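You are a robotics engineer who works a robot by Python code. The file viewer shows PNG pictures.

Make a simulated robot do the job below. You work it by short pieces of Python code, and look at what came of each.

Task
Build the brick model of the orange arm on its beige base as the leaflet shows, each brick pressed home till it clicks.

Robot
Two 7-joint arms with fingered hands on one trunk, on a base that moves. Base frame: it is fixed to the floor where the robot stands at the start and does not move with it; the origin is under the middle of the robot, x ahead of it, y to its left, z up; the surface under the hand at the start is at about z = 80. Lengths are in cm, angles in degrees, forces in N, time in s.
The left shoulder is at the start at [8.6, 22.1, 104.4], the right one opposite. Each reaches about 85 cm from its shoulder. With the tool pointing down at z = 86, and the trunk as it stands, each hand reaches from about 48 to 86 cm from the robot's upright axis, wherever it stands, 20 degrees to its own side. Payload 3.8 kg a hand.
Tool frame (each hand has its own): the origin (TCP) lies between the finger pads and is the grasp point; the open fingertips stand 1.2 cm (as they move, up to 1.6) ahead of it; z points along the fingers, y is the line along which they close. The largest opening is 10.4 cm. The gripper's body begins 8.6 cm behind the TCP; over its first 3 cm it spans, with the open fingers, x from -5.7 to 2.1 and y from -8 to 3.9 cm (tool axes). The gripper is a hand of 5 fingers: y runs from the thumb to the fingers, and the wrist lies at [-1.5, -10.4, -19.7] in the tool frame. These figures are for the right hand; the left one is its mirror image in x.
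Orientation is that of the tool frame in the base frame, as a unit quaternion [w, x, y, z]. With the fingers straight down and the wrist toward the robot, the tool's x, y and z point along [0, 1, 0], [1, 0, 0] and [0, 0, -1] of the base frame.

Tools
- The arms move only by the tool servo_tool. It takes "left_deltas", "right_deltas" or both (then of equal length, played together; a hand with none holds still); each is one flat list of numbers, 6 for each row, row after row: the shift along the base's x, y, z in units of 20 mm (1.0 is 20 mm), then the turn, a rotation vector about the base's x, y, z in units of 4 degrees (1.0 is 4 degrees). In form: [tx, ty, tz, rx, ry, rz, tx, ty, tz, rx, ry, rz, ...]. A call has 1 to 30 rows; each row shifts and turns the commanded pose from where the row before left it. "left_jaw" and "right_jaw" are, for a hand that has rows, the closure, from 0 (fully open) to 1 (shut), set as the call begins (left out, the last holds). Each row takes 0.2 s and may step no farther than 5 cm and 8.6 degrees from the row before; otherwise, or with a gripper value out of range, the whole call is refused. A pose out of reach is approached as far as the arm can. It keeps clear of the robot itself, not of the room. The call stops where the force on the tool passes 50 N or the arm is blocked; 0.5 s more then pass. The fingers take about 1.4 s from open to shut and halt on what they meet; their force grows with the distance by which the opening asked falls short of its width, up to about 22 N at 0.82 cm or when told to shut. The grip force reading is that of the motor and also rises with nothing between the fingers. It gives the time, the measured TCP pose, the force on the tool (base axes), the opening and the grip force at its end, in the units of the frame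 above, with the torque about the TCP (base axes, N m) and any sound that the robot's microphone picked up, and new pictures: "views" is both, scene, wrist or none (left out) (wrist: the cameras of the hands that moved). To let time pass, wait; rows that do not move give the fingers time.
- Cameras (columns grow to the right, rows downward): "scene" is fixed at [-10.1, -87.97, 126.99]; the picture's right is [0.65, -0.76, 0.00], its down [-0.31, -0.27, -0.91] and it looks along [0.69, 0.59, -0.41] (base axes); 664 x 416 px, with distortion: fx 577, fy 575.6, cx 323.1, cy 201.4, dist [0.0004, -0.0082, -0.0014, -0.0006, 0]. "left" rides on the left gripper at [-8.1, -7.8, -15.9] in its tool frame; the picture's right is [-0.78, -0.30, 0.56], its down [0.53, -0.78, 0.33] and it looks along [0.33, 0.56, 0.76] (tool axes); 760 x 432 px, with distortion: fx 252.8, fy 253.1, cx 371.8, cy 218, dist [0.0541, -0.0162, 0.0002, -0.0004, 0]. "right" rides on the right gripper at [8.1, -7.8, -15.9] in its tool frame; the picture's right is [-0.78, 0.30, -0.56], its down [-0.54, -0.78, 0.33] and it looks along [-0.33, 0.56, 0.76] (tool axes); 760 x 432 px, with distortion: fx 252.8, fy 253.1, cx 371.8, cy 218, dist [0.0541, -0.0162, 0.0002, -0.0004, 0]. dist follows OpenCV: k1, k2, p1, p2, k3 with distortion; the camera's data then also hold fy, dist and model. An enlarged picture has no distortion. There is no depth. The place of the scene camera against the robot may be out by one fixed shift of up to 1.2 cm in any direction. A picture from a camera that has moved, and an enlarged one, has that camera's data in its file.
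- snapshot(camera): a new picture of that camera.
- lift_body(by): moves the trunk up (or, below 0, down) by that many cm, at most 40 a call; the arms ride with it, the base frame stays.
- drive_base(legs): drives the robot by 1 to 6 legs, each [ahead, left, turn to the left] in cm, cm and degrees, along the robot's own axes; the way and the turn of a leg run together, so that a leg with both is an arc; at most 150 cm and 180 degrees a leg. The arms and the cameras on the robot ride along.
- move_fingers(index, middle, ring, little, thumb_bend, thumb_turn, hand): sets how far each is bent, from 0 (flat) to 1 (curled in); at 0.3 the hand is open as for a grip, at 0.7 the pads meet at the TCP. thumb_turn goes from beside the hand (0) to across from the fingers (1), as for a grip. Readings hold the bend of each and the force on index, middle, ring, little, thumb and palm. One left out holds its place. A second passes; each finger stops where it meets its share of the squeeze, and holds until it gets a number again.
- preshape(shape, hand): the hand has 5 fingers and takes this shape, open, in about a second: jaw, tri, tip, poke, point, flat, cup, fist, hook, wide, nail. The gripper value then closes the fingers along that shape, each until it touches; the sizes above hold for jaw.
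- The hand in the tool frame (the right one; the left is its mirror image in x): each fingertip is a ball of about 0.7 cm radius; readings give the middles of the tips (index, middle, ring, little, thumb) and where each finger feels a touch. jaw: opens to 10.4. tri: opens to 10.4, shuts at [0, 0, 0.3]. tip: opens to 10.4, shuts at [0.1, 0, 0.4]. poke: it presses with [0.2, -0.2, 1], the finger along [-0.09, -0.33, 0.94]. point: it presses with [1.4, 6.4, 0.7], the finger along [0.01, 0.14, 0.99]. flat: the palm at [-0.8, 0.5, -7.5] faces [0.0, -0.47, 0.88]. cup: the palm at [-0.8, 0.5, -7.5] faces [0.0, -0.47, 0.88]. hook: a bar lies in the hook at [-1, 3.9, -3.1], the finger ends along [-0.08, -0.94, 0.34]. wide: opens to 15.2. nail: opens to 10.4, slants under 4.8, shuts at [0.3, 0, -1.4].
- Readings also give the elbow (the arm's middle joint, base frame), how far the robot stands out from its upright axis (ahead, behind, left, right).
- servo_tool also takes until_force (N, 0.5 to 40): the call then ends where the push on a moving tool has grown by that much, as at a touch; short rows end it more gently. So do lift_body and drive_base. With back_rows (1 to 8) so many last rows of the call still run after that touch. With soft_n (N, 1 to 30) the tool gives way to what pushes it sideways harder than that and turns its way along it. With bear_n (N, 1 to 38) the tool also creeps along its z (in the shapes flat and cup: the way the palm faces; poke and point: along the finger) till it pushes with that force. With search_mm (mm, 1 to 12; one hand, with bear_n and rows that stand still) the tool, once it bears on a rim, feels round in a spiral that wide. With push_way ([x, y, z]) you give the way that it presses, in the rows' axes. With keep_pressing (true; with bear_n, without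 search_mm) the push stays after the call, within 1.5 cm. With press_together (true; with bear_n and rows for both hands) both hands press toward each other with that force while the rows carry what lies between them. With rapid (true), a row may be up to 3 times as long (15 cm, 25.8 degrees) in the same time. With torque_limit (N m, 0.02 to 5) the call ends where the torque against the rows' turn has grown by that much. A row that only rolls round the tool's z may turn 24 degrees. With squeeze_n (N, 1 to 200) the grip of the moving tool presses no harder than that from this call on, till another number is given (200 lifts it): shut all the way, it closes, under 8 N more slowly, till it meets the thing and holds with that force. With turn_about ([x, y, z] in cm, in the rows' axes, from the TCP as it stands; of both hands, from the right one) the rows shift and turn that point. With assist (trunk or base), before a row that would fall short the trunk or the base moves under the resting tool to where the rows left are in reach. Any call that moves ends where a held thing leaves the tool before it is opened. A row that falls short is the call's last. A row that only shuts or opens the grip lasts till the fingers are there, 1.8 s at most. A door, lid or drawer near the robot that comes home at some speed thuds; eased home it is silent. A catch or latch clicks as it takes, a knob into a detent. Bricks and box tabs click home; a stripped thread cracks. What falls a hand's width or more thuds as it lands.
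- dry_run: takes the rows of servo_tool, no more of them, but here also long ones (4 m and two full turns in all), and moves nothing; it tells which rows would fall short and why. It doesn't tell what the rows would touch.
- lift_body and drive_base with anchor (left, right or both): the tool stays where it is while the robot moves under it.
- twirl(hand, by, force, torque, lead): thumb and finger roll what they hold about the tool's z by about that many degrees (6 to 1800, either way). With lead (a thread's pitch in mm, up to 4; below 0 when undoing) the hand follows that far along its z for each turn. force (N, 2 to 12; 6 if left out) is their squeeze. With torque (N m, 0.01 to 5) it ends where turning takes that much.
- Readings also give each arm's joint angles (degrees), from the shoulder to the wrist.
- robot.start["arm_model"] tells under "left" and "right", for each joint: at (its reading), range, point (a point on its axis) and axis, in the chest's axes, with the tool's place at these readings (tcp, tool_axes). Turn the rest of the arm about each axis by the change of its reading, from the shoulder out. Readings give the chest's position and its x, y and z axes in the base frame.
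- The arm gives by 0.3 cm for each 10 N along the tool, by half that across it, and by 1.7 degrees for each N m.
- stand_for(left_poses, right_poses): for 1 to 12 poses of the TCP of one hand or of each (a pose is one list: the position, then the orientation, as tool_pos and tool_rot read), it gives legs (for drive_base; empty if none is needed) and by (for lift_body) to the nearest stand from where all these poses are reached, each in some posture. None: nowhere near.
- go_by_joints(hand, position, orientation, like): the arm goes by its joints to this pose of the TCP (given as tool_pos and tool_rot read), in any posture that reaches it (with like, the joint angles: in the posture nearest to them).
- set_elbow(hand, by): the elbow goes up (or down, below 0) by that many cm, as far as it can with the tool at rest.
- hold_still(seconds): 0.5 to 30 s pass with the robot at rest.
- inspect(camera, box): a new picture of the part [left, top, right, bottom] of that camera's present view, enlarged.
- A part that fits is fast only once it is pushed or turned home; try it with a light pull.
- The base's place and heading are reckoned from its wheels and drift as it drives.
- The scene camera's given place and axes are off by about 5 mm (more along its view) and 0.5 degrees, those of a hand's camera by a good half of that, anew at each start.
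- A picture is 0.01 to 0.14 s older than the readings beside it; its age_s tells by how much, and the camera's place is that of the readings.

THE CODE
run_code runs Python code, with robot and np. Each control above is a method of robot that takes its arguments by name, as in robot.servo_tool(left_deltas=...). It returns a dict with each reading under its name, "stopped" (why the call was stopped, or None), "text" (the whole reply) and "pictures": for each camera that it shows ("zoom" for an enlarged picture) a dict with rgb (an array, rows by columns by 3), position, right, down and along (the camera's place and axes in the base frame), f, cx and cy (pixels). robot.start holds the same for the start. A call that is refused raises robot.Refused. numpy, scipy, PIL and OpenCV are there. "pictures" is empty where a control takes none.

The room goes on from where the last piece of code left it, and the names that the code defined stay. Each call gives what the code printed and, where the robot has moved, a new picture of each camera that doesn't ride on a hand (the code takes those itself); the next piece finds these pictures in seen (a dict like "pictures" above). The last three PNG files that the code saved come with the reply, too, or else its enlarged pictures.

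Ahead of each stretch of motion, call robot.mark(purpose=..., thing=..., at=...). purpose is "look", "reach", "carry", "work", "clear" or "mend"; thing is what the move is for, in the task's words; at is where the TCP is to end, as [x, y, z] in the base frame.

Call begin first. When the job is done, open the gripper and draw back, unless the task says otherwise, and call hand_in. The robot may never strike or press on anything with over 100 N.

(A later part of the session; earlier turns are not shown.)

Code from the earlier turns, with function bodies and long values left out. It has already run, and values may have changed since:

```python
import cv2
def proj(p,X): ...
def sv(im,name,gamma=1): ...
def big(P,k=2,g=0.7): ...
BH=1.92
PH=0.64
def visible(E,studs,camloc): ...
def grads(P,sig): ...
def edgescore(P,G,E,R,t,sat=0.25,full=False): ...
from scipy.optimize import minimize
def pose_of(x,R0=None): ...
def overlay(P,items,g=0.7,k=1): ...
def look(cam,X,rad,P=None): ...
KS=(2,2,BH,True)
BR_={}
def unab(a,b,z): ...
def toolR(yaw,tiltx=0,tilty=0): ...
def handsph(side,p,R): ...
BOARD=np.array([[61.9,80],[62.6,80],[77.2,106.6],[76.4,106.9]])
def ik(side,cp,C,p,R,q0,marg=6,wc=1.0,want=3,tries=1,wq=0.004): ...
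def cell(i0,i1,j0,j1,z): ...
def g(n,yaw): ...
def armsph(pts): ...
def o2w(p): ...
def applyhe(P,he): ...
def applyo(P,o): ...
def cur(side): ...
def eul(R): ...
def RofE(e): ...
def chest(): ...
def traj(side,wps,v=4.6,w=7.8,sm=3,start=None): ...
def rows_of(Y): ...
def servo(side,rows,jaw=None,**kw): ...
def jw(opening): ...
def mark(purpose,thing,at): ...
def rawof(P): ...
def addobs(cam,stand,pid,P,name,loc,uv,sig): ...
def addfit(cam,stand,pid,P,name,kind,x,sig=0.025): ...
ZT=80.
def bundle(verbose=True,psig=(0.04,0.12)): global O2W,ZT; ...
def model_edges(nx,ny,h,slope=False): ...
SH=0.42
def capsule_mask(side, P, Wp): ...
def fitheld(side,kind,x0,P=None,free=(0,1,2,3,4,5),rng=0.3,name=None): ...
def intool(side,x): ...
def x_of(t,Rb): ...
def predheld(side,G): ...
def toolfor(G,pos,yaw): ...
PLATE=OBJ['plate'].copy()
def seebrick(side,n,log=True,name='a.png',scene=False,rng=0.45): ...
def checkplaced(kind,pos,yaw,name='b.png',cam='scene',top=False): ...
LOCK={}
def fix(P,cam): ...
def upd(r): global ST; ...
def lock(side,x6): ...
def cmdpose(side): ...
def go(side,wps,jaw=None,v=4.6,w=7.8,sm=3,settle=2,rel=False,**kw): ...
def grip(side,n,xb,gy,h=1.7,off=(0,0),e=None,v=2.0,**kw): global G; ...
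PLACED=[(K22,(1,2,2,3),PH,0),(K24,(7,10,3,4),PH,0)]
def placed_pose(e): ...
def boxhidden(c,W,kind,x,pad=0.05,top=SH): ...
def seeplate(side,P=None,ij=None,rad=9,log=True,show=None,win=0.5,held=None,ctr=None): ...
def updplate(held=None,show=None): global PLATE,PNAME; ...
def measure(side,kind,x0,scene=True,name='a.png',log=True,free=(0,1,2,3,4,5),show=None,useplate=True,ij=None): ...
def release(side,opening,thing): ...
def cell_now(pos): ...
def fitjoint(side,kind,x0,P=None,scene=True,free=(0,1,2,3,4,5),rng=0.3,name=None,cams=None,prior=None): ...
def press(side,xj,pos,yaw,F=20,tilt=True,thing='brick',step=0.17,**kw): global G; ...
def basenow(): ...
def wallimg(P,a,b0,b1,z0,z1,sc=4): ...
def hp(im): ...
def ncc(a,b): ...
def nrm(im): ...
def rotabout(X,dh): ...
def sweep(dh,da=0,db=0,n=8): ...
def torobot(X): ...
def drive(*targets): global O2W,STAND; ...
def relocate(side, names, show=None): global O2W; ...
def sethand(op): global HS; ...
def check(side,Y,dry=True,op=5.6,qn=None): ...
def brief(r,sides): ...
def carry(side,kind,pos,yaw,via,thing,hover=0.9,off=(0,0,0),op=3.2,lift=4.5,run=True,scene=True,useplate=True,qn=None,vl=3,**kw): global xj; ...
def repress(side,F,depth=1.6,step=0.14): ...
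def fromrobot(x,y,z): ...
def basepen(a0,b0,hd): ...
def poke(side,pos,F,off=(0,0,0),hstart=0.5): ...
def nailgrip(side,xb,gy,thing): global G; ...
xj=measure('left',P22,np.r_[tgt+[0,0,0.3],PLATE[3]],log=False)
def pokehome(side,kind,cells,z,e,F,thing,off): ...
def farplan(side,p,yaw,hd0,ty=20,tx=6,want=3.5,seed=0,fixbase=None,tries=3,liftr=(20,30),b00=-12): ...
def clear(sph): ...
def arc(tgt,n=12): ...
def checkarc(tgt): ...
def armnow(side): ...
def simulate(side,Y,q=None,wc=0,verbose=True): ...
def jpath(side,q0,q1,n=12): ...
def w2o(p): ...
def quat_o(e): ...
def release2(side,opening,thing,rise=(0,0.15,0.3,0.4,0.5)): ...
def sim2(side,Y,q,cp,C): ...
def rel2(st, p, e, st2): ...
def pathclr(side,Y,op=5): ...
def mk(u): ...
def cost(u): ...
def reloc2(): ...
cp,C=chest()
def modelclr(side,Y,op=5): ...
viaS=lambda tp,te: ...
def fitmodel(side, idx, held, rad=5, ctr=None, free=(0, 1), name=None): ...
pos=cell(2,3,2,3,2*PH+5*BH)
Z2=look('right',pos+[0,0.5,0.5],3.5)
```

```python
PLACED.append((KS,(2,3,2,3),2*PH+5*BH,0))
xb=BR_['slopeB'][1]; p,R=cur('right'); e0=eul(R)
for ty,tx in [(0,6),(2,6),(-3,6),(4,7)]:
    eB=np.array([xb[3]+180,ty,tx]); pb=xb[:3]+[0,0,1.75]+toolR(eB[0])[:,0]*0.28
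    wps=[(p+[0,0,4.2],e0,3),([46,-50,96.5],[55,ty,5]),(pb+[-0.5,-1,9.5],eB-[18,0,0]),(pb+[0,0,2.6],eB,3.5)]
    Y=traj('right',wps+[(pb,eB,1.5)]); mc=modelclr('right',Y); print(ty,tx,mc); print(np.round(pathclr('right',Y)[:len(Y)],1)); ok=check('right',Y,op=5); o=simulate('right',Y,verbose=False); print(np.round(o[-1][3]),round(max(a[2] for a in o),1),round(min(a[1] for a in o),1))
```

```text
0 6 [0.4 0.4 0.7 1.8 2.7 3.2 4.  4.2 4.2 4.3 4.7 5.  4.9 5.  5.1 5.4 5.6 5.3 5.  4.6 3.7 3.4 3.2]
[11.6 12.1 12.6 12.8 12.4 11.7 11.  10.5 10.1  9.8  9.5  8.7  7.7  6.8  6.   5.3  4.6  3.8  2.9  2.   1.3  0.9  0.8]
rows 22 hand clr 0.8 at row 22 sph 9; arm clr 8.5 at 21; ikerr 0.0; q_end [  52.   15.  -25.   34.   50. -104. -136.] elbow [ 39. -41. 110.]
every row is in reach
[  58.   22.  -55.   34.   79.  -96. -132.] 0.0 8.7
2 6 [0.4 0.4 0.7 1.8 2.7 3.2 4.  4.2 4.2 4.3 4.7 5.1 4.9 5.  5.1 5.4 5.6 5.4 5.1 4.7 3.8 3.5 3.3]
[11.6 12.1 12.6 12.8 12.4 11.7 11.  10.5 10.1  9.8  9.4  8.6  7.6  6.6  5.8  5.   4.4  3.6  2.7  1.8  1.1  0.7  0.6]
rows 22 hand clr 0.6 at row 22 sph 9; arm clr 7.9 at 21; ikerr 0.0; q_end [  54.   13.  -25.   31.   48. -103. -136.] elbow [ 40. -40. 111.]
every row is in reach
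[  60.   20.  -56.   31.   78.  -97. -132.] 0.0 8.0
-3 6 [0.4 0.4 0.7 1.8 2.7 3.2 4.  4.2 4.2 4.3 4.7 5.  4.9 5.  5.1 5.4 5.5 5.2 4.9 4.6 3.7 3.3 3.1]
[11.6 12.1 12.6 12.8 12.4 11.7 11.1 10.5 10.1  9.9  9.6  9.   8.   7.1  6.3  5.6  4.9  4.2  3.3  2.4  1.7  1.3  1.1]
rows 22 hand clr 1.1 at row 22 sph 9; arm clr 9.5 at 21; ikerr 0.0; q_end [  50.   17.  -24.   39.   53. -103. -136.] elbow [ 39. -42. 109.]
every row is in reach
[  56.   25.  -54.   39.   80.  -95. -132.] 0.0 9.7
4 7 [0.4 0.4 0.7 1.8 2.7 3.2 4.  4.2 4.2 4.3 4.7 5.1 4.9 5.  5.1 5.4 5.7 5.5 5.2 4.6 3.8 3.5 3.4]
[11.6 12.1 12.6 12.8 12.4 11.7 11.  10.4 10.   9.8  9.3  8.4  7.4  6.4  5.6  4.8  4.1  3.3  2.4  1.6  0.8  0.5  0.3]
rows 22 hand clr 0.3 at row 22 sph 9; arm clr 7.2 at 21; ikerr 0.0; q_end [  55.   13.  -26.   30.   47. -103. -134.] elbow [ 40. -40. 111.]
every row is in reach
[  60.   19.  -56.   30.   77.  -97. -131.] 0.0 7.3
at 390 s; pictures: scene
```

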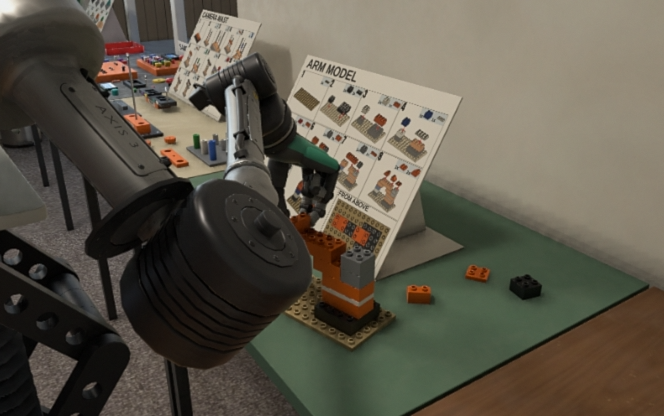

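```python
print(BOARD)
sethand(5)
for ty in (-3,-8,-12):
  for tx in (0,3,6,9):
    eB=np.array([xb[3]+180,ty,tx]); pb=xb[:3]+[0,0,1.7]+toolR(eB[0])[:,0]*0.28
    c=clear(handsph('right',pb,RofE(eB))); q1,e1,cl,pts=ik('right',cp,C,pb,RofE(eB),np.array([56,25,-54,39,80,-95,-132.]),marg=2,wc=0,wq=0.01)
    q2,e2,cl2,pts=ik('right',cp,C,cell(6,7,2,3,2*PH+5*BH)+[0,0,4.9],RofE([-1,ty,tx]),np.array([15,69,-38,132,26,-66,50.]),marg=2,wc=0,wq=0.01)
    print(ty,tx,'clr %.1f(%d) model %.1f'%(c.min(),c.argmin(),modelclr('right',np.r_[pb,eB][None])[0]),'q4 %d err %.1f'%(q1[3],e1),'place q4 %d'%q2[3])
# the leaflet's right edge in the scene picture against my model
LOCK.clear(); Z=look('scene',unab(66,-28.5,86),9); im=big(Z,2)
for t in np.linspace(0,0.5,30):
    u=proj(Z,unab(62+15*t,-28.5,80+26.8*t)[None])[0]; cv2.circle(im,(int(u[0]*2),int(u[1]*2)),2,(255,0,0),-1)
sv(im,'a.png')
```

```text
[[ 61.9  80. ]
 [ 62.6  80. ]
 [ 77.2 106.6]
 [ 76.4 106.9]]
-3 0 clr 1.3(9) model 3.4 q4 11 err 0.2 place q4 137
-3 3 clr 1.2(9) model 3.3 q4 29 err 0.0 place q4 135
-3 6 clr 1.1(9) model 3.1 q4 38 err 0.0 place q4 133
-3 9 clr 1.1(9) model 3.0 q4 45 err 0.0 place q4 131
-8 0 clr 1.9(9) model 3.2 q4 26 err 0.0 place q4 137
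-8 3 clr 1.8(9) model 3.0 q4 37 err 0.0 place q4 136
-8 6 clr 1.7(9) model 2.9 q4 44 err 0.0 place q4 134
-8 9 clr 1.7(9) model 2.8 q4 50 err 0.0 place q4 132
-12 0 clr 2.3(9) model 3.0 q4 33 err 0.0 place q4 137
-12 3 clr 2.3(9) model 2.9 q4 41 err 0.0 place q4 136
-12 6 clr 2.2(9) model 2.7 q4 48 err 0.0 place q4 134
-12 9 clr 2.1(9) model 2.6 q4 53 err 0.0 place q4 132
at 390 s; pictures: a.png
```

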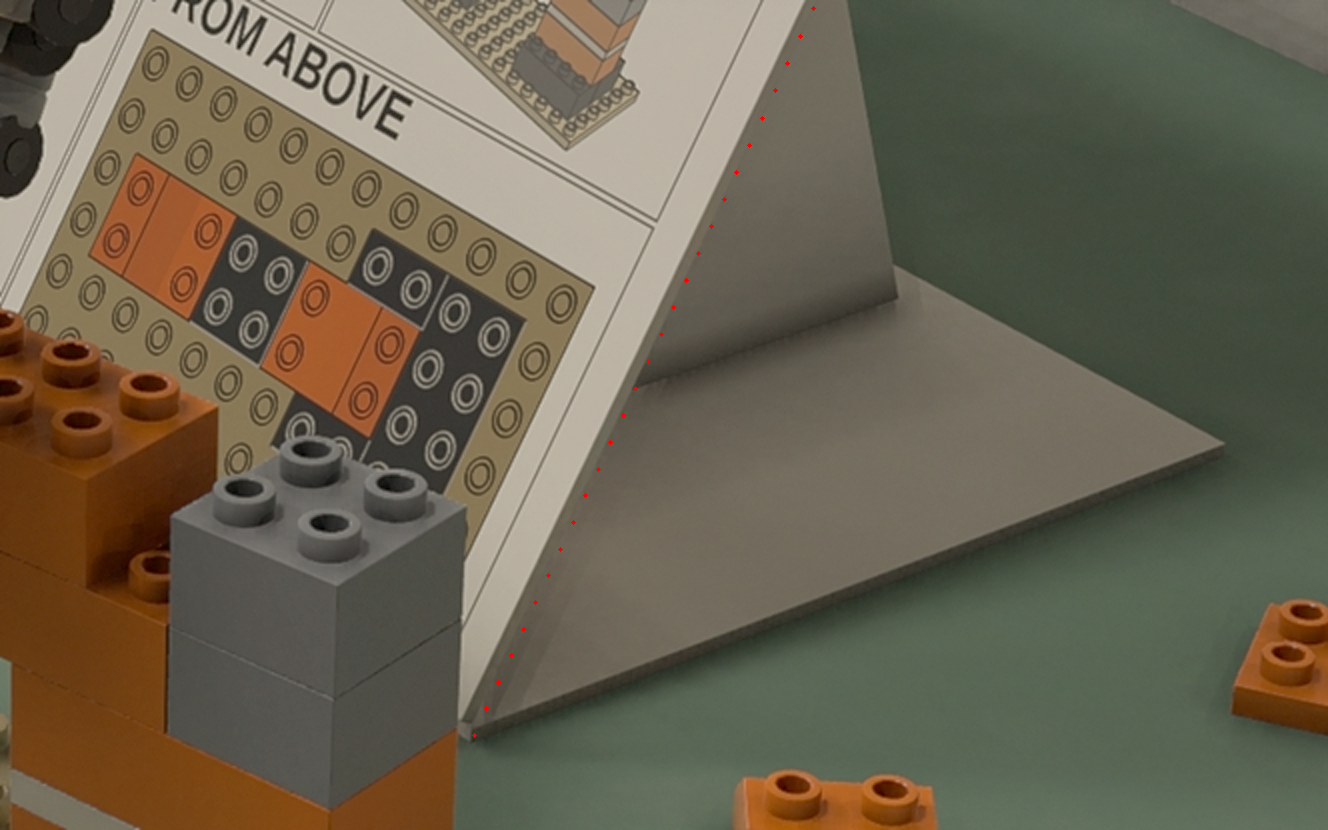

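```python
eB=np.array([xb[3]+180,-8,4.]); pb=xb[:3]+[0,0,1.7]+toolR(eB[0])[:,0]*0.3
wps=[(p+[0,0,4.2],e0,3),([46,-50,96.5],[55,-6,4]),(pb+[-0.5,-1,9.5],eB-[18,0,0]),(pb+[0,0,2.7],eB,3.5)]
Y=traj('right',wps+[(pb,eB,1.5)]); print(modelclr('right',Y))
if check('right',Y,op=5):
    r=release2('right',5.0,'orange slope brick')
    mark('reach','second orange slope brick',pb)
    r=go('right',wps,settle=2); print(r['right_joint angles'],[l for l in r['text'].split('\n') if 'heard' in l])
    xb=seebrick('right','slopeB')
    try: updplate(); checkplaced(KS,cell(2,3,2,3,2*PH+5*BH),PLATE[3])
    except Exception as ex: print(ex)
```

```text
[0.4 0.4 0.7 1.8 2.7 3.2 4.  4.2 4.2 4.3 4.7 5.  5.  5.  5.2 5.4 5.4 4.9 4.7 4.5 3.6 3.1 3. ]
rows 22 hand clr 1.8 at row 22 sph 9; arm clr 11.2 at 21; ikerr 0.0; q_end [  48.   18.  -22.   40.   56. -103. -139.] elbow [ 38. -43. 109.]
every row is in reach
cmd-meas [-0.08 -0.11 -1.25]
right t391.2 p [ 41.87 -37.62  92.25] e [-1.33 -3.18  4.29] F [0.4, 0.9, 2.3] T [0.03, -0.09, 0.0] w 2.42 gf 22.7 ff [11.7, 10.0, 0.0, 0.0, 21.1, 0.0]
right t393.6 p [ 41.69 -37.59  93.38] e [-1.25 -3.18  4.45] F [-0.1, 0.2, -0.6] T [-0.05, 0.0, 0.0] w 5.06 gf 0.0 ff [0.0, 0.0, 0.0, 0.0, 0.0, 0.0]
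right t398.1 p [ 52.35 -51.3   84.55] e [125.32  -8.08   3.73] F [-0.3, 0.8, 0.4] T [0.01, 0.0, 0.0] w 5.06 gf 0.1 ff [0.0, 0.1, 0.1, 0.1, 0.0, 0.0]
[54.3, 30.5, -50.7, 49.0, 85.3, -96.6, -131.1] []
slopeB right [ 52.51 -51.18  80.01 -54.31] [-0.03 -0.06  0.    0.09] 0.72
plate scene 27 / 30 0.15 [ 41.41 -42.01  80.02  -0.54  -0.01  -0.02]
plate moved [-0.08 -0.02  0.    0.11]
plate scene 27 / 30 0.15 [ 41.41 -42.01  80.02  -0.54  -0.01  -0.02]
placed dz -0.03 score 0.65
at 398 s; pictures: scene, a.png, b.png
```

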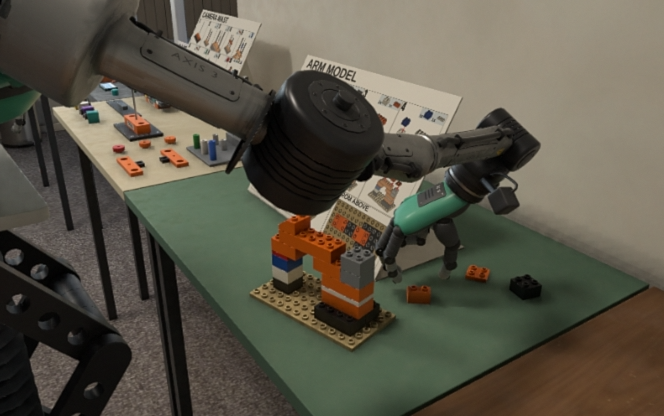

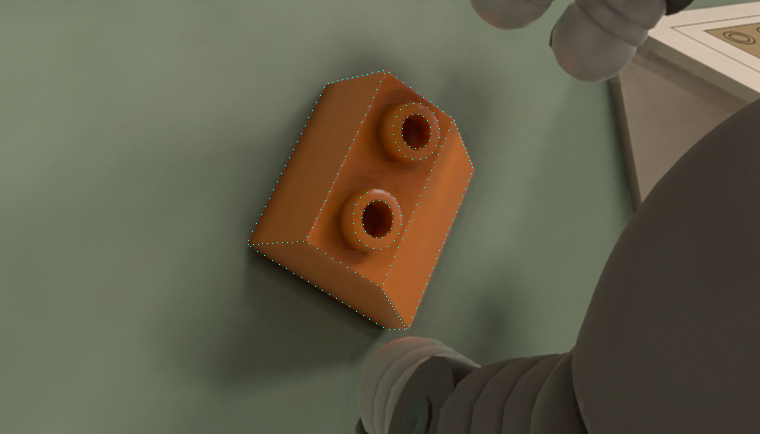

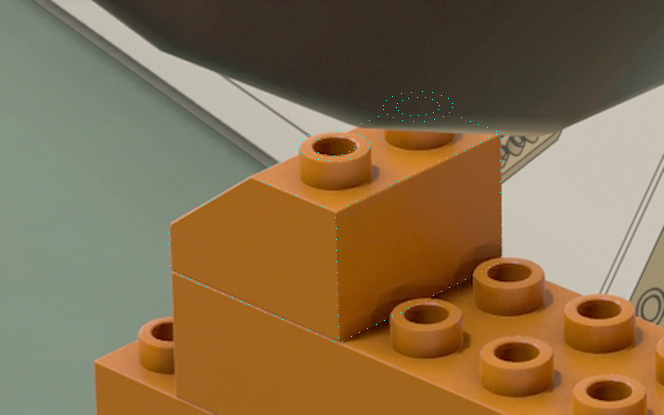

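```python
eB=np.array([xb[3]+180,-8,4.])
r=grip('right','slopeB',xb,eB[0],h=1.68,off=(0.28,0.1),e=eB,v=1.2)
xh,s=fitjoint('right',KS,np.r_[xb,0,0],scene=False,name='a.png'); print(xh,s)
G=intool('right',xh); print(G[0])
p,R=cur('right'); Rb,tb=pose_of(xh); print('touch in brick frame',[np.round(Rb.T@(R@np.array(t)+p-tb),2) for t in r['right_touch'] if t is not None])
pos=cell(6,7,2,3,2*PH+5*BH)
viaS=lambda tp,te:[(p+[-0.7,-1.2,10],eul(R)-[20,0,0]),(tp+[4.5,-6,3],te+[55,0,0])]
carry('right',KS,pos,PLATE[3]+180,viaS,'second orange slope brick',lift=3,run=False)
tp,te=toolfor(G,pos+[0,0,SH+0.9],PLATE[3]+180); Y=traj('right',[(p+[0,0,3],eul(R),3)]+viaS(tp,te)+[(tp+[0,0,2.2],te,3.8),(tp,te,1.5)]); o=simulate('right',Y); print(modelclr('right',Y,3.2)); print(np.round(Y[:,:4],1))
```

```text
right t399.7 p [ 52.25 -51.28  81.67] e [125.91  -8.02   4.25] F [0.4, 1.0, -0.2] T [-0.01, -0.01, 0.0] w 5.06 gf 0.0 ff [0.0, 0.0, 0.0, 0.0, 0.0, 0.1]
right t401.2 p [ 52.27 -51.3   81.7 ] e [125.91  -8.02   4.25] F [-0.8, -0.5, -0.7] T [0.01, -0.02, -0.03] w 2.84 gf 22.4 ff [6.6, 4.6, 0.0, 0.0, 11.5, 0.1]
[[0.87, 2.09, 0.43], [-0.9, 1.98, 0.29], [-2.48, -0.75, -5.68], [-3.64, -0.81, -6.29], [-0.04, -2.26, 0.27]] [[0.84, 1.5, 0.4], [-0.91, 1.58, 0.41], None, None, [0.02, -1.65, 0.23]]
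G [-0.02  0.08  1.7 ]
[ 52.58 -50.96  79.95 -53.16  -0.65  -1.65] [0.69]
[-0.19  0.22  1.79]
touch in brick frame [array([-1.36, -1.18,  1.19]), array([-1.42,  0.56,  1.39]), array([ 1.79, -0.43,  1.61])]
hover [ 41.27 -43.19  93.97] [-1.41 -7.07  2.75]
rows 21 hand clr 1.8 at row 0 sph 9; arm clr 11.6 at 0; ikerr 0.0; q_end [ -3.  28. -14. 136.  12. -90.  16.] elbow [ 17. -49. 100.]
every row is in reach
NOT RUN
z 82.7 clr 11.7 err 0.0 [  54.   29.  -51.   46.   84.  -95. -134.] [ 39. -47. 111.]
z 87.4 clr 14.3 err 0.0 [  52.   36.  -47.   59.   87.  -96. -120.] [ 37. -50. 112.]
z 91.6 clr 18.4 err 0.0 [  47.   44.  -42.   74.   90.  -91. -101.] [ 34. -54. 112.]
z 93.6 clr 21.6 err 0.0 [ 41.  51. -38.  87.  91. -83. -82.] [ 31. -57. 112.]
z 95.1 clr 24.8 err 0.0 [ 34.  58. -34. 100.  89. -73. -63.] [ 28. -59. 113.]
z 96.5 clr 27.7 err 0.0 [ 28.  65. -32. 111.  84. -64. -41.] [ 26. -61. 115.]
z 96.8 clr 29.7 err 0.0 [ 23.  69. -30. 121.  71. -59. -16.] [ 24. -62. 116.]
z 96.6 clr 31.0 err 0.0 [ 19.  68. -30. 129.  54. -62.   9.] [ 23. -62. 115.]
z 96.3 clr 32.1 err 0.0 [ 17.  63. -31. 135.  39. -73.  31.] [ 23. -61. 113.]
z 95.2 clr 32.2 err 0.0 [ 16.  58. -34. 137.  28. -81.  42.] [ 24. -59. 111.]
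z 94.0 clr 31.8 err 0.0 [ 15.  57. -35. 136.  25. -80.  43.] [ 23. -59. 110.]
z 94.0 clr 31.8 err 0.0 [ 15.  57. -35. 136.  25. -80.  43.] [ 23. -59. 110.]
[3.3 3.7 4.4 4.9 5.1 5.6 5.6 5.3 5.  4.9 4.9 4.7 4.5 4.4 4.3 4.2 4.1 3.8 3.4 2.6 1.8 1.4]
[[ 52.3 -51.3  81.7 125.9]
 [ 52.3 -51.3  82.7 125.9]
 [ 52.2 -51.4  84.6 123.4]
 [ 52.  -51.8  87.4 118.2]
 [ 51.7 -52.1  89.8 110.6]
 [ 51.1 -52.1  91.6 102.9]
 [ 50.4 -51.8  92.8  95.1]
 [ 49.5 -51.3  93.6  87.4]
 [ 48.7 -50.8  94.3  79.7]
 [ 47.8 -50.4  95.1  72. ]
 [ 47.  -49.9  95.9  64.3]
 [ 46.2 -49.3  96.5  56.6]
 [ 45.4 -48.6  96.8  48.9]
 [ 44.8 -47.8  96.8  41.2]
 [ 44.1 -47.   96.7  33.4]
 [ 43.5 -46.2  96.6  25.7]
 [ 42.9 -45.3  96.5  18. ]
 [ 42.2 -44.5  96.3  10.3]
 [ 41.7 -43.8  96.    3.8]
 [ 41.4 -43.3  95.2  -0.1]
 [ 41.3 -43.2  94.5  -1.4]
 [ 41.3 -43.2  94.   -1.4]]
at 401 s; pictures: scene, a.png
```

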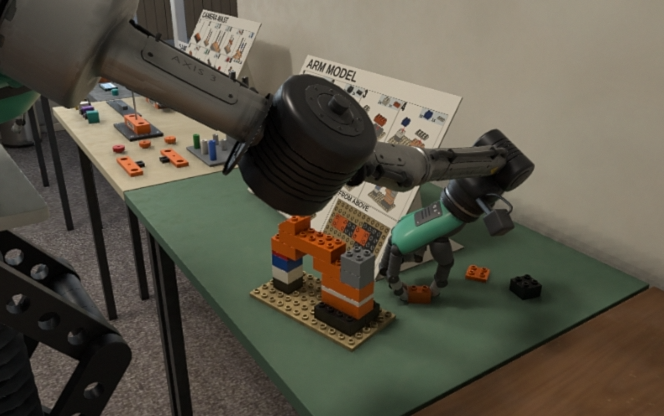

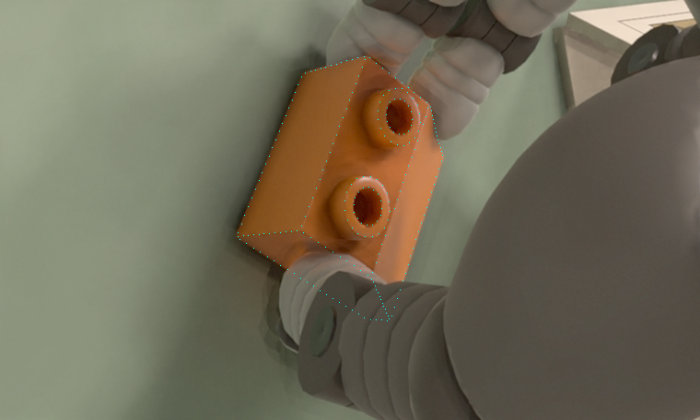

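```python
d=robot.snapshot(camera='right'); print([k for k in d if k!='pictures'])
if 'right_finger forces' in d: upd(d); brief(d,['right']); print(d['right_fingertips'],d['right_touch'])
xh,s=fitjoint('right',KS,xh,scene=True,name='a.png'); print(xh,s)
Z=look('scene',xh[:3]+[0,0,1],3); sv(big(Z,2),'b.png')
```

```text
['stopped', 'text', 'taken']
[ 52.54 -51.08  80.09 -51.75   0.67  -0.95] [0.56 0.69]
at 401 s; pictures: a.png, b.png
```

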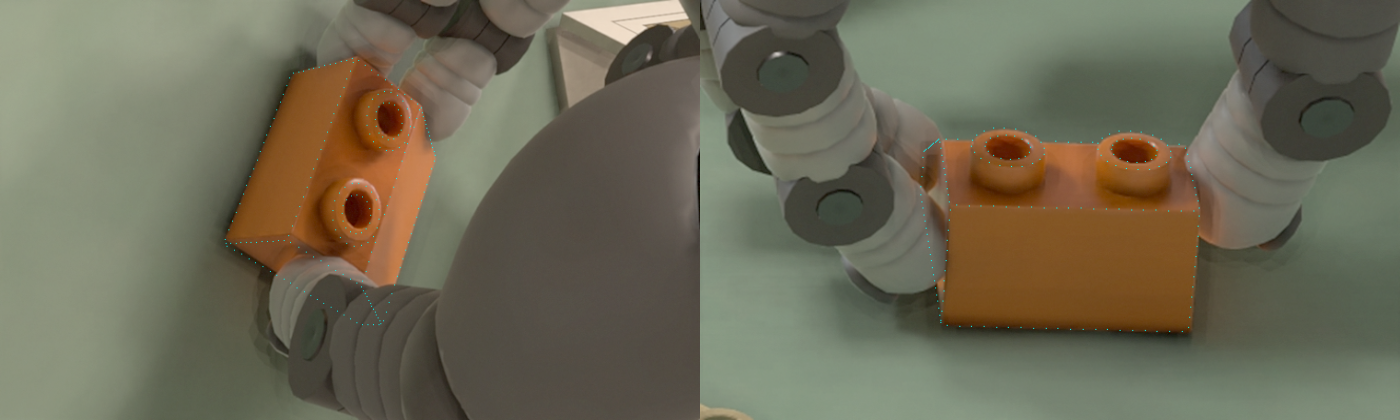

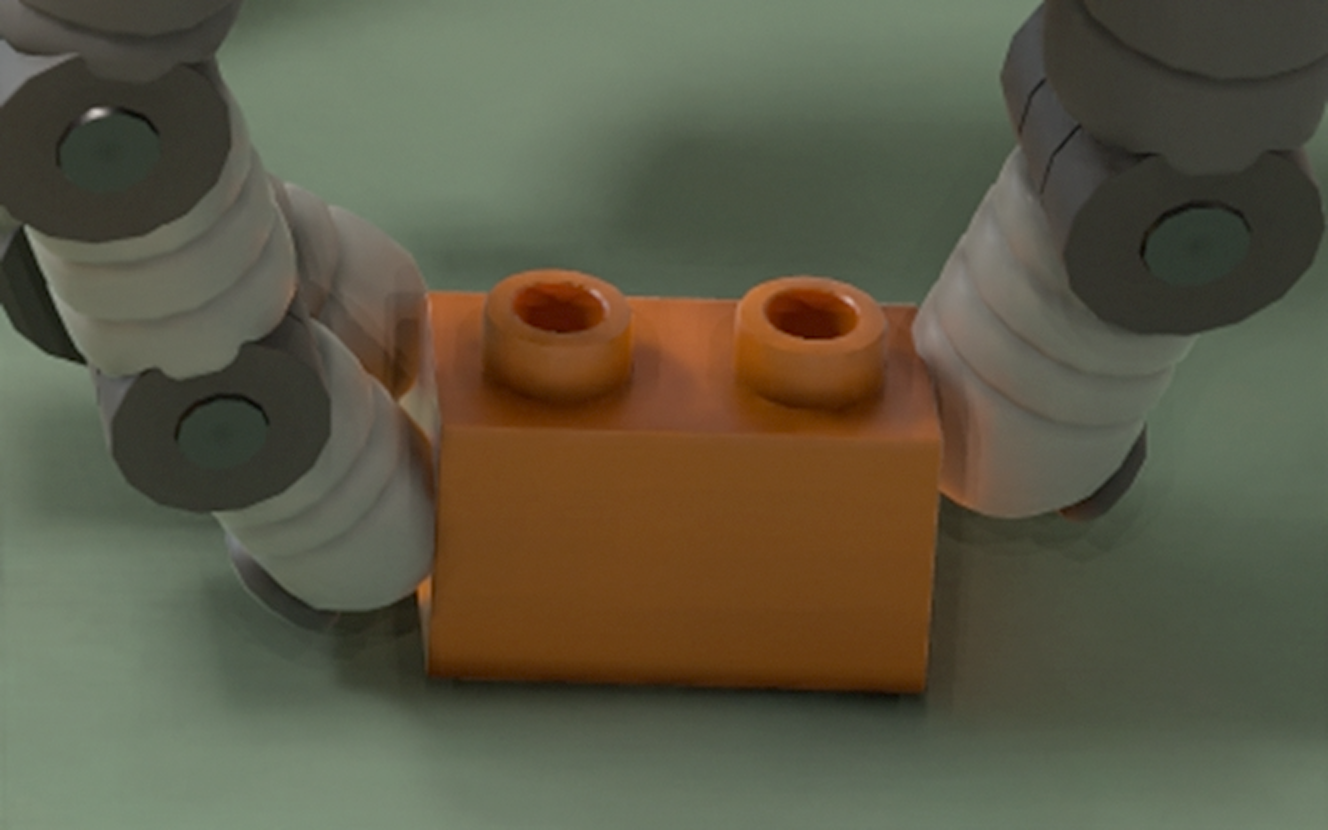

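```python
G=intool('right',xh); p,R=cur('right')
mark('carry','second orange slope brick',pos+[0,0.3,1.7])
r=go('right',[(p+[0,-0.2,3.5],eul(R),1.8)],sm=2,settle=0); print(r['right_fingertips'],r['right_touch'])
x0=predheld('right',G); xh,s=fitjoint('right',KS,x0,scene=True,name='a.png'); print(xh,x0,s)
p,R=cur('right'); Rb,tb=pose_of(xh); print('touch in brick frame',[np.round(Rb.T@(R@np.array(t)+p-tb),2) for t in r['right_touch'] if t is not None])
```

```text
right t402.3 p [ 52.26 -51.54  84.97] e [125.9   -7.99   4.35] F [0.7, -0.1, -0.3] T [0.01, -0.04, 0.01] w 2.52 gf 21.8 ff [10.5, 9.6, 0.1, 0.1, 20.1, 0.0]
[[0.79, 1.83, 0.47], [-0.9, 1.98, 0.29], [-2.54, -0.59, -6.48], [-3.76, -0.64, -7.02], [-0.03, -2.1, 0.32]] [[0.83, 1.46, 0.44], [-0.92, 1.53, 0.35], None, None, [0.05, -1.57, 0.33]]
[ 52.62 -51.36  83.53 -53.22  -0.47  -2.01] [ 52.53 -51.32  83.36 -51.76   0.56  -0.98] [0.69 0.73]
touch in brick frame [array([-1.48, -1.12,  0.85]), array([-1.54,  0.61,  1.13]), array([ 1.55, -0.4 ,  1.19])]
at 402 s; pictures: scene, a.png
```

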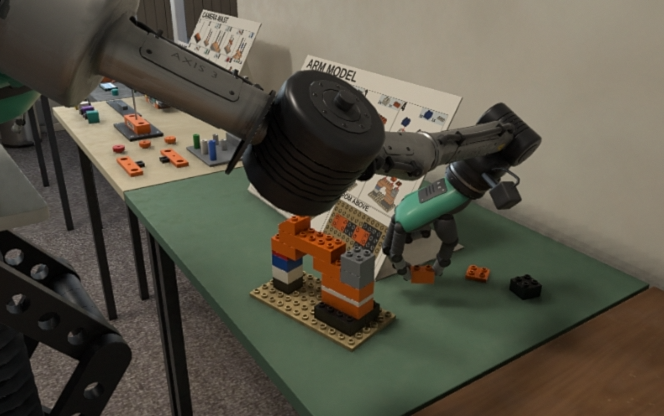

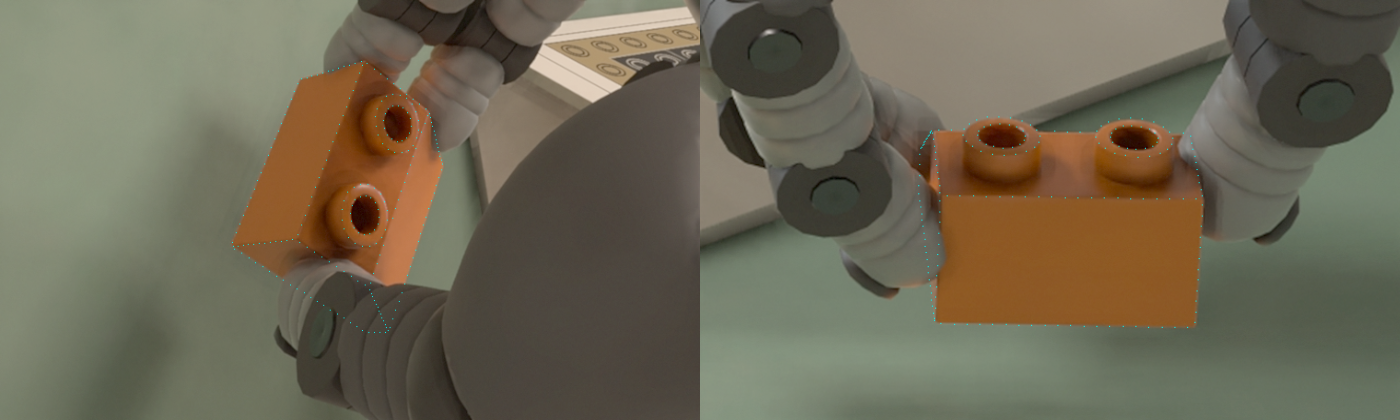

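```python
G=intool('right',xh)
pos=cell(6,7,2,3,2*PH+5*BH)
viaS=lambda tp,te:[(p+[-0.7,-1.0,6.7],eul(R)-[20,0,0]),(tp+[4.5,-6,3],te+[55,0,0])]
r=carry('right',KS,pos,PLATE[3]+180,viaS,'second orange slope brick',lift=0,scene=False,useplate=False)
print(fitmodel('right',[12,14,10],(KS,xj),ctr=xj[:3]+[0,2.5,-1],name='b.png'))
```

```text
hover [ 41.43 -43.24  93.66] [-1.33 -6.63  2.79]
rows 20 hand clr 3.1 at row 0 sph 9; arm clr 13.0 at 0; ikerr 0.0; q_end [ -3.  28. -14. 135.  12. -89.  16.] elbow [ 17. -49. 100.]
every row is in reach
right t407.0 p [ 41.51 -43.3   93.85] e [-1.37 -6.66  2.73] F [-0.4, -0.3, 0.4] T [0.03, -0.04, -0.02] w 2.52 gf 22.3 ff [10.1, 9.4, 0.1, 0.1, 19.6, 0.0]
[19.6, 60.2, -39.7, 135.4, 27.4, -77.9, 46.2] cmd-meas [-0.02  0.07 -0.14]
plate right 26 / 26 0.21 [ 41.48 -41.92  80.01  -0.52   0.39   0.06]
held [ 41.38 -43.68  92.11 179.04   0.03   0.14] [0.74]
pred [ 41.48 -43.66  92.4  179.43  -0.03  -0.06] target [ 41.4  -43.61  90.89] -0.537684977440287
(array([-0.04,  0.03,  0.  ]), np.float64(0.62), [330, 238, 195])
at 407 s; pictures: scene, a.png, b.png
```

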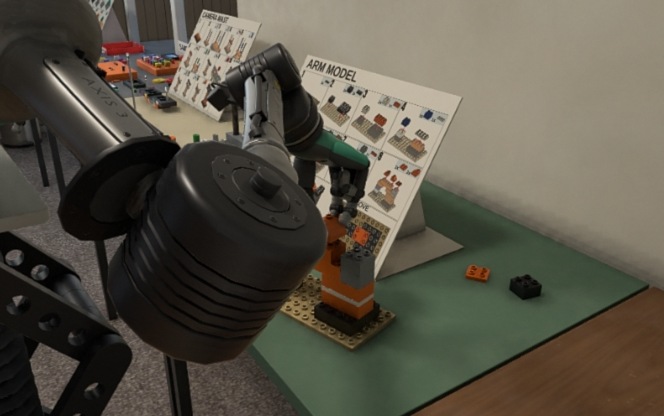

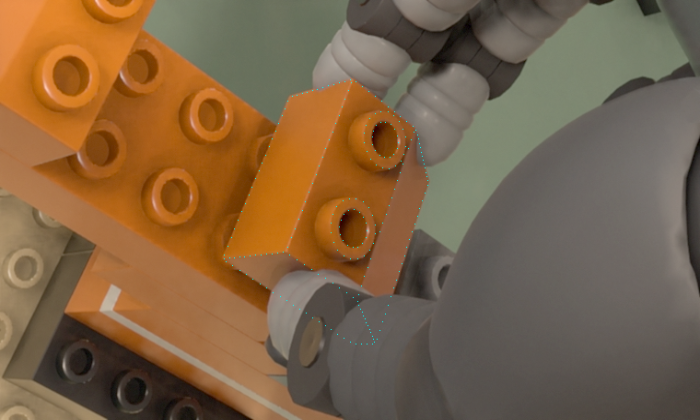

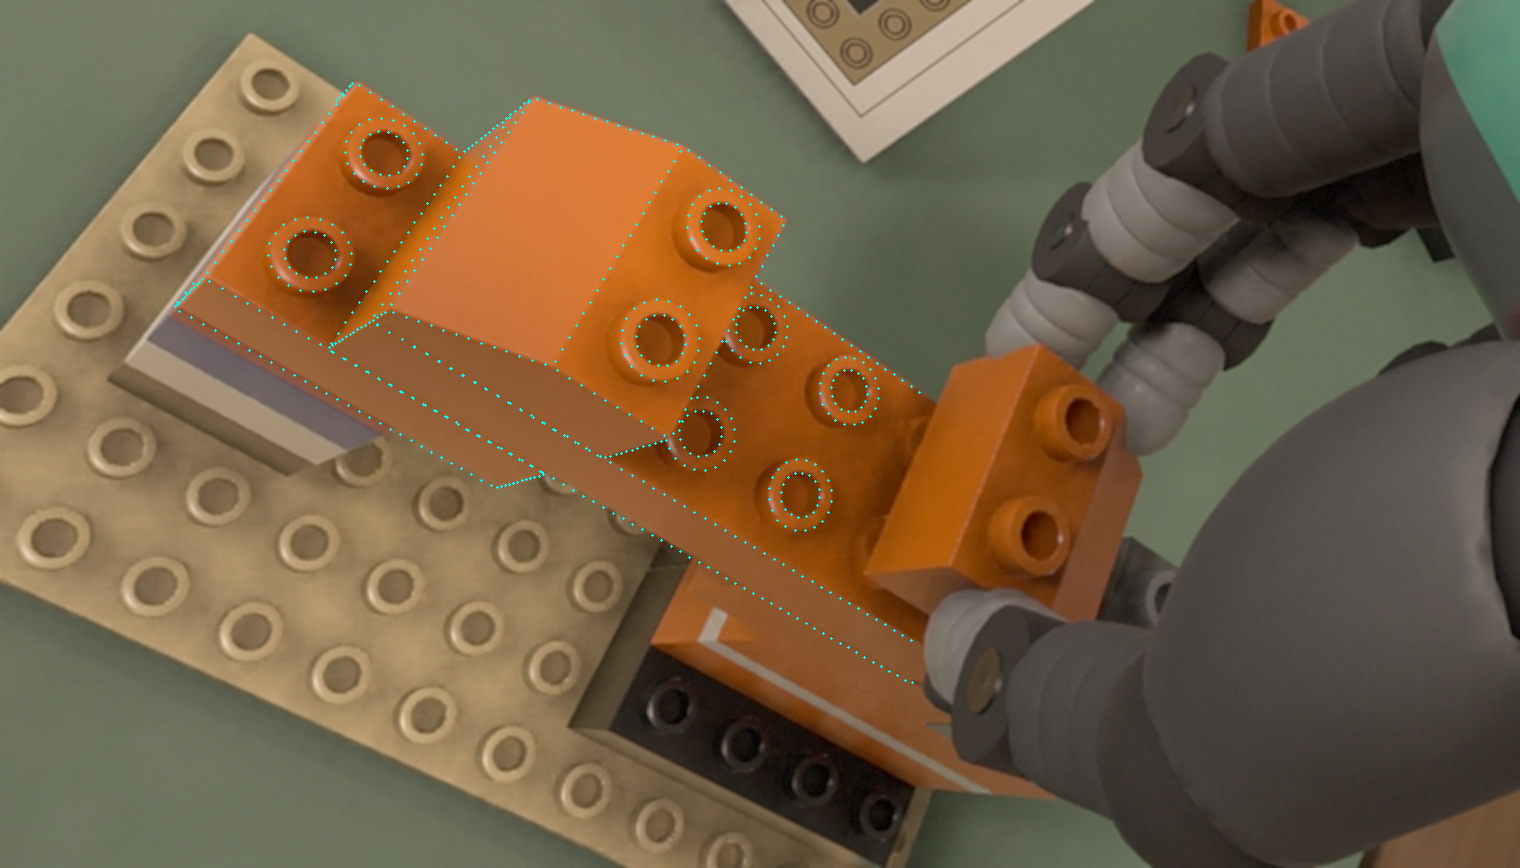

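```python
print(fitmodel('scene',[13,9,8],(KS,xj),ctr=cell(9,10,2,3,2*PH+4*BH),rad=4.5))
x2,s=fitjoint('right',KS,xj,scene=True,name='a.png',rng=0.15); print(x2,s)
Z=look('scene',xj[:3]+[0,0,0],3.5); sv(overlay(Z,[(KS,xj)],k=2,g=0.6),'b.png')
```

```text
(array([ 0.01, -0.02,  0.  ]), np.float64(0.68), [279, 116, 138])
[ 41.39 -43.66  92.15 179.29  -0.1   -0.07] [0.72 0.55]
at 407 s; pictures: a.png, b.png
```

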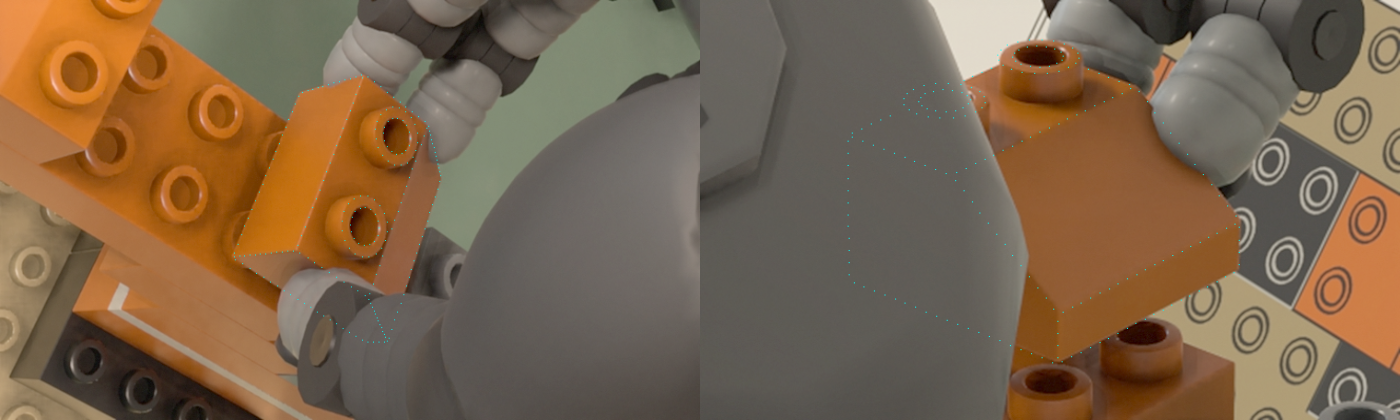

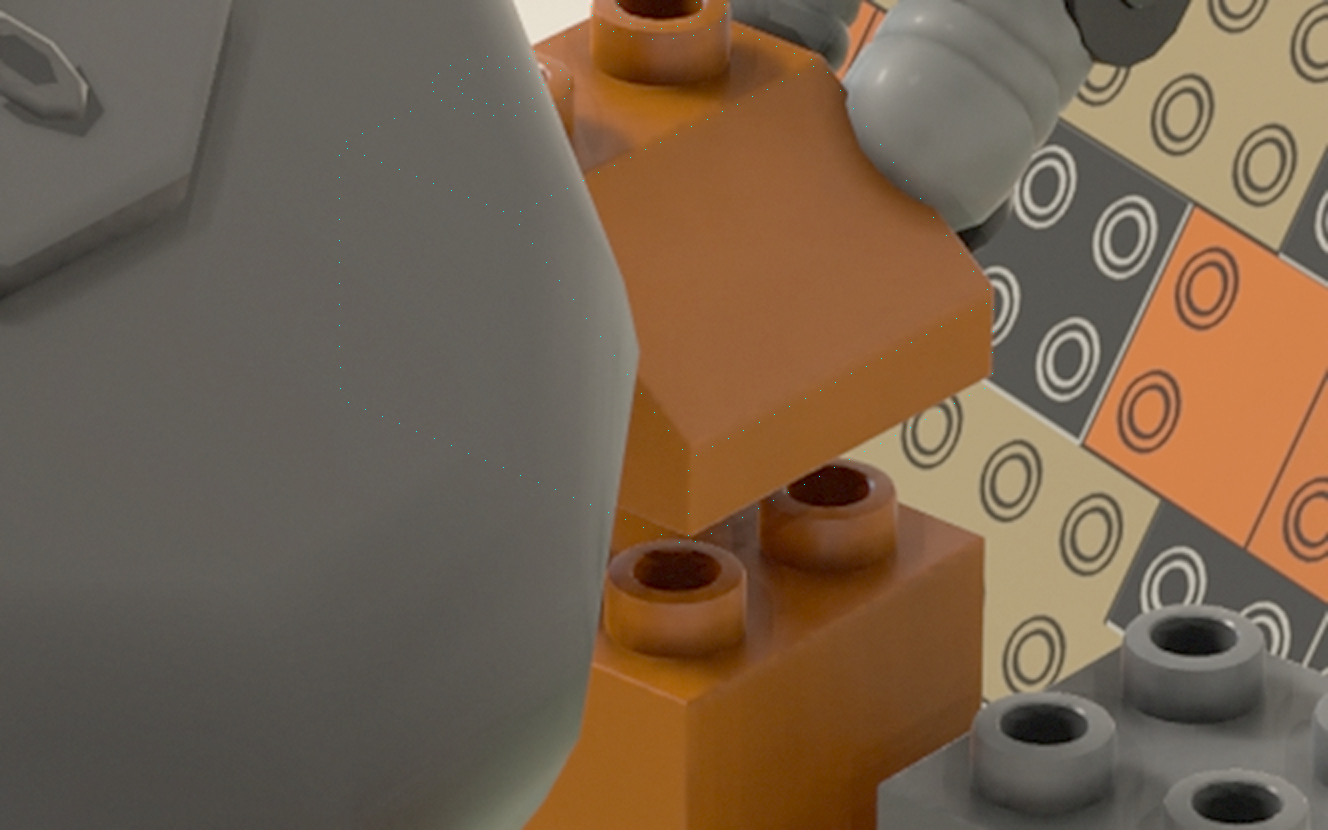

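```python
pos=cell(6,7,2,3,2*PH+5*BH)
r=press('right',x2,pos+[-0.02,0.0,0],PLATE[3]+180,F=28,thing='second orange slope brick')
Z2=look('right',pos+[0,0.5,0.5],3.5); sv(Z2['rgb'],'b.png')
Z=look('scene',pos+[0,0,0.5],3.5); sv(Z['rgb'],'a.png')
```

```text
corr [-0.01  0.05 -1.26] [0.18 0.09 0.07] cmd-meas [-0.02  0.07 -0.14]
right t410.3 p [ 41.47 -43.19  92.28] e [-1.32 -6.82  1.92] F [-1.5, -2.4, 24.2] T [-0.01, 0.02, -0.05] w 2.62 gf 21.9 ff [12.0, 11.4, 0.0, 0.0, 24.2, 0.0]
  >> ['heard: click']
pred [ 41.36 -43.55  90.58 179.34  -0.27  -0.87] target [ 41.38 -43.61  90.89] CLICK
at 410 s; pictures: scene, b.png, a.png
```

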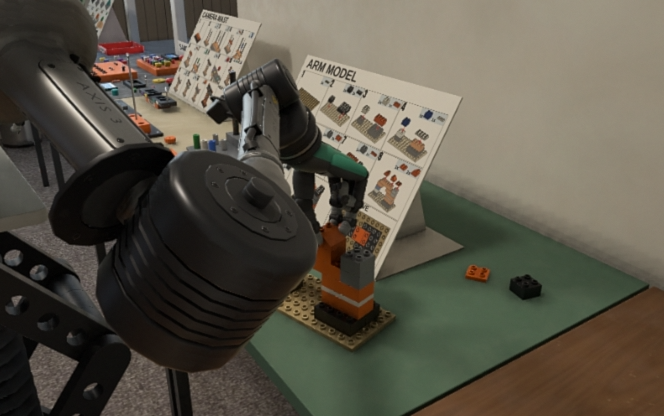

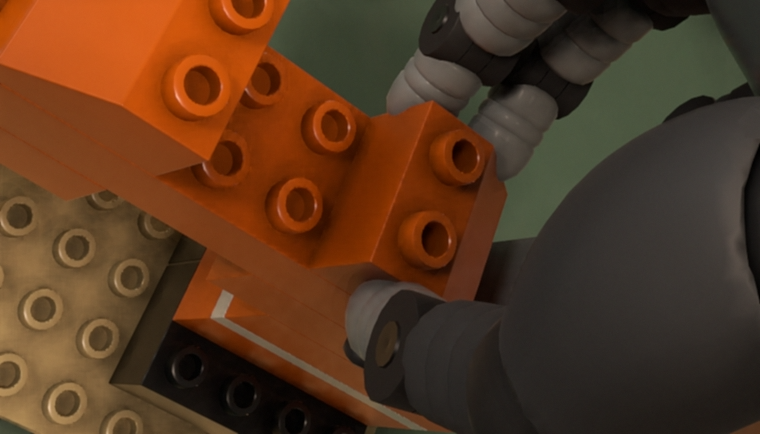

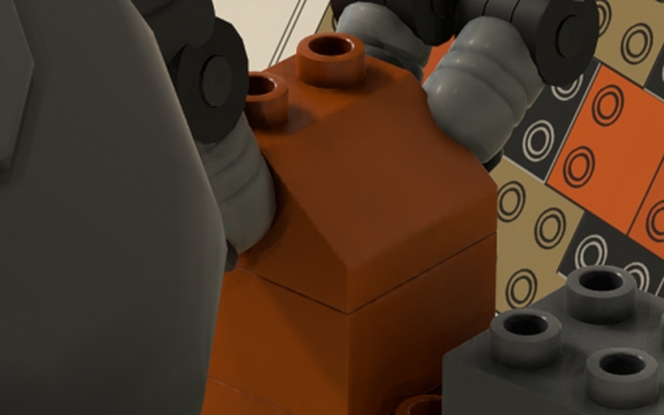

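```python
PLACED.append((KS,(6,7,2,3),2*PH+5*BH,180))
xb=BR_['oplate'][1]; print(xb); p,R=cur('right'); e0=eul(R)
w1=[(p+[0,0,4.0],e0,3),(p+[4,-6,5],[3,-4,1])]
w2=[(np.r_[xb[:2]+[-3,-1],ZT+10],[xb[3]-2,0,0]),(np.r_[xb[:2],ZT+3.0],[xb[3],0,0],3.5)]
Y=traj('right',w1+w2+[(np.r_[xb[:2],ZT+0.3],[xb[3],0,0],1.5)]); print(modelclr('right',Y)); print(np.round(pathclr('right',Y)[:len(Y)],1))
o=simulate('right',Y,verbose=False); print(np.round(o[-1][3]),round(min(a[1] for a in o),1))
if check('right',Y,op=5):
    r=release2('right',5.0,'second orange slope brick')
    mark('reach','orange 2x2 plate',np.r_[xb[:2],ZT+1])
    r=go('right',w1,settle=0,sm=2)
    r=upd(robot.preshape(shape='nail',hand='right')); brief(r,['right'])
    r=go('right',w2,jaw=jw(4.3),settle=2); print(r['right_joint angles'],r['right_fingertips'])
    xb=seebrick('right','oplate')
    try: updplate(); checkplaced(KS,cell(6,7,2,3,2*PH+5*BH),PLATE[3]+180)
    except Exception as ex: print(ex)
```

```text
[ 63.69 -54.8   80.01  16.28]
[ 0.7  0.7  0.8  2.2  3.8  4.4  7.2 10.4 12.4 11.4 10.2  9.4  8.9  8.8]
[11.1 11.6 11.7 11.2  9.1  6.5  4.5  5.1  5.7  7.   7.1  5.9  5.4  5.2]
[ 46.  28. -41.  49.  64. -45. -29.] 12.4
rows 13 hand clr 4.5 at row 6 sph 3; arm clr 12.0 at 12; ikerr 0.0; q_end [ 39.  17. -13.  49.  43. -54. -38.] elbow [ 35. -43. 106.]
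every row is in reach
cmd-meas [-0.02 -0.02 -1.31]
right t411.1 p [ 41.44 -43.14  92.5 ] e [-1.27 -6.58  2.49] F [0.9, -0.1, 2.8] T [0.01, -0.06, 0.01] w 2.52 gf 22.6 ff [11.2, 9.8, 0.0, 0.1, 20.0, 0.0]
right t413.4 p [ 41.31 -43.25  93.63] e [-1.36 -6.58  2.65] F [0.4, -0.3, 0.3] T [0.03, 0.02, -0.03] w 4.99 gf 0.0 ff [0.0, 0.0, 0.0, 0.0, 0.0, 0.1]
right t414.6 p [ 45.37 -49.33  97.16] e [ 3.05 -3.93  1.19] F [0.5, -0.7, -0.4] T [0.05, 0.01, 0.0] w 4.99 gf 0.0 ff [0.1, 0.0, 0.0, 0.0, 0.0, 0.1]
right t415.5 p [ 45.34 -49.29  97.16] e [ 3.05 -4.02  1.11] F [-1.2, 0.0, 0.5] T [-0.01, 0.02, -0.04] w 9.07 gf 0.0 ff [0.0, 0.0, 0.1, 0.0, 0.1, 0.1]
right t418.4 p [ 63.5  -54.91  82.86] e [16.36  0.12  0.23] F [-0.4, 0.3, -0.1] T [0.0, -0.02, -0.01] w 4.26 gf 0.1 ff [0.0, 0.0, 0.1, 0.0, 0.1, 0.0]
[45.4, 31.3, -41.0, 55.8, 62.7, -48.1, -24.9] [[0.11, 2.92, -1.48], [-0.91, -0.38, -4.64], [-2.45, -0.7, -5.48], [-3.6, -0.81, -6.15], [0.14, -2.9, -1.61]]
oplate right [ 63.77 -54.84  80.01  16.36] [ 0.08 -0.04  0.    0.08] 0.75
plate scene 27 / 30 0.15 [ 41.23 -41.99  80.03  -0.73  -0.01  -0.01]
plate moved [-0.18  0.02  0.   -0.19]
plate scene 29 / 30 0.19 [ 41.2  -42.02  80.05  -0.74  -0.02   0.01]
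placed dz -0.03 score 0.41
at 418 s; pictures: scene, a.png, b.png
```

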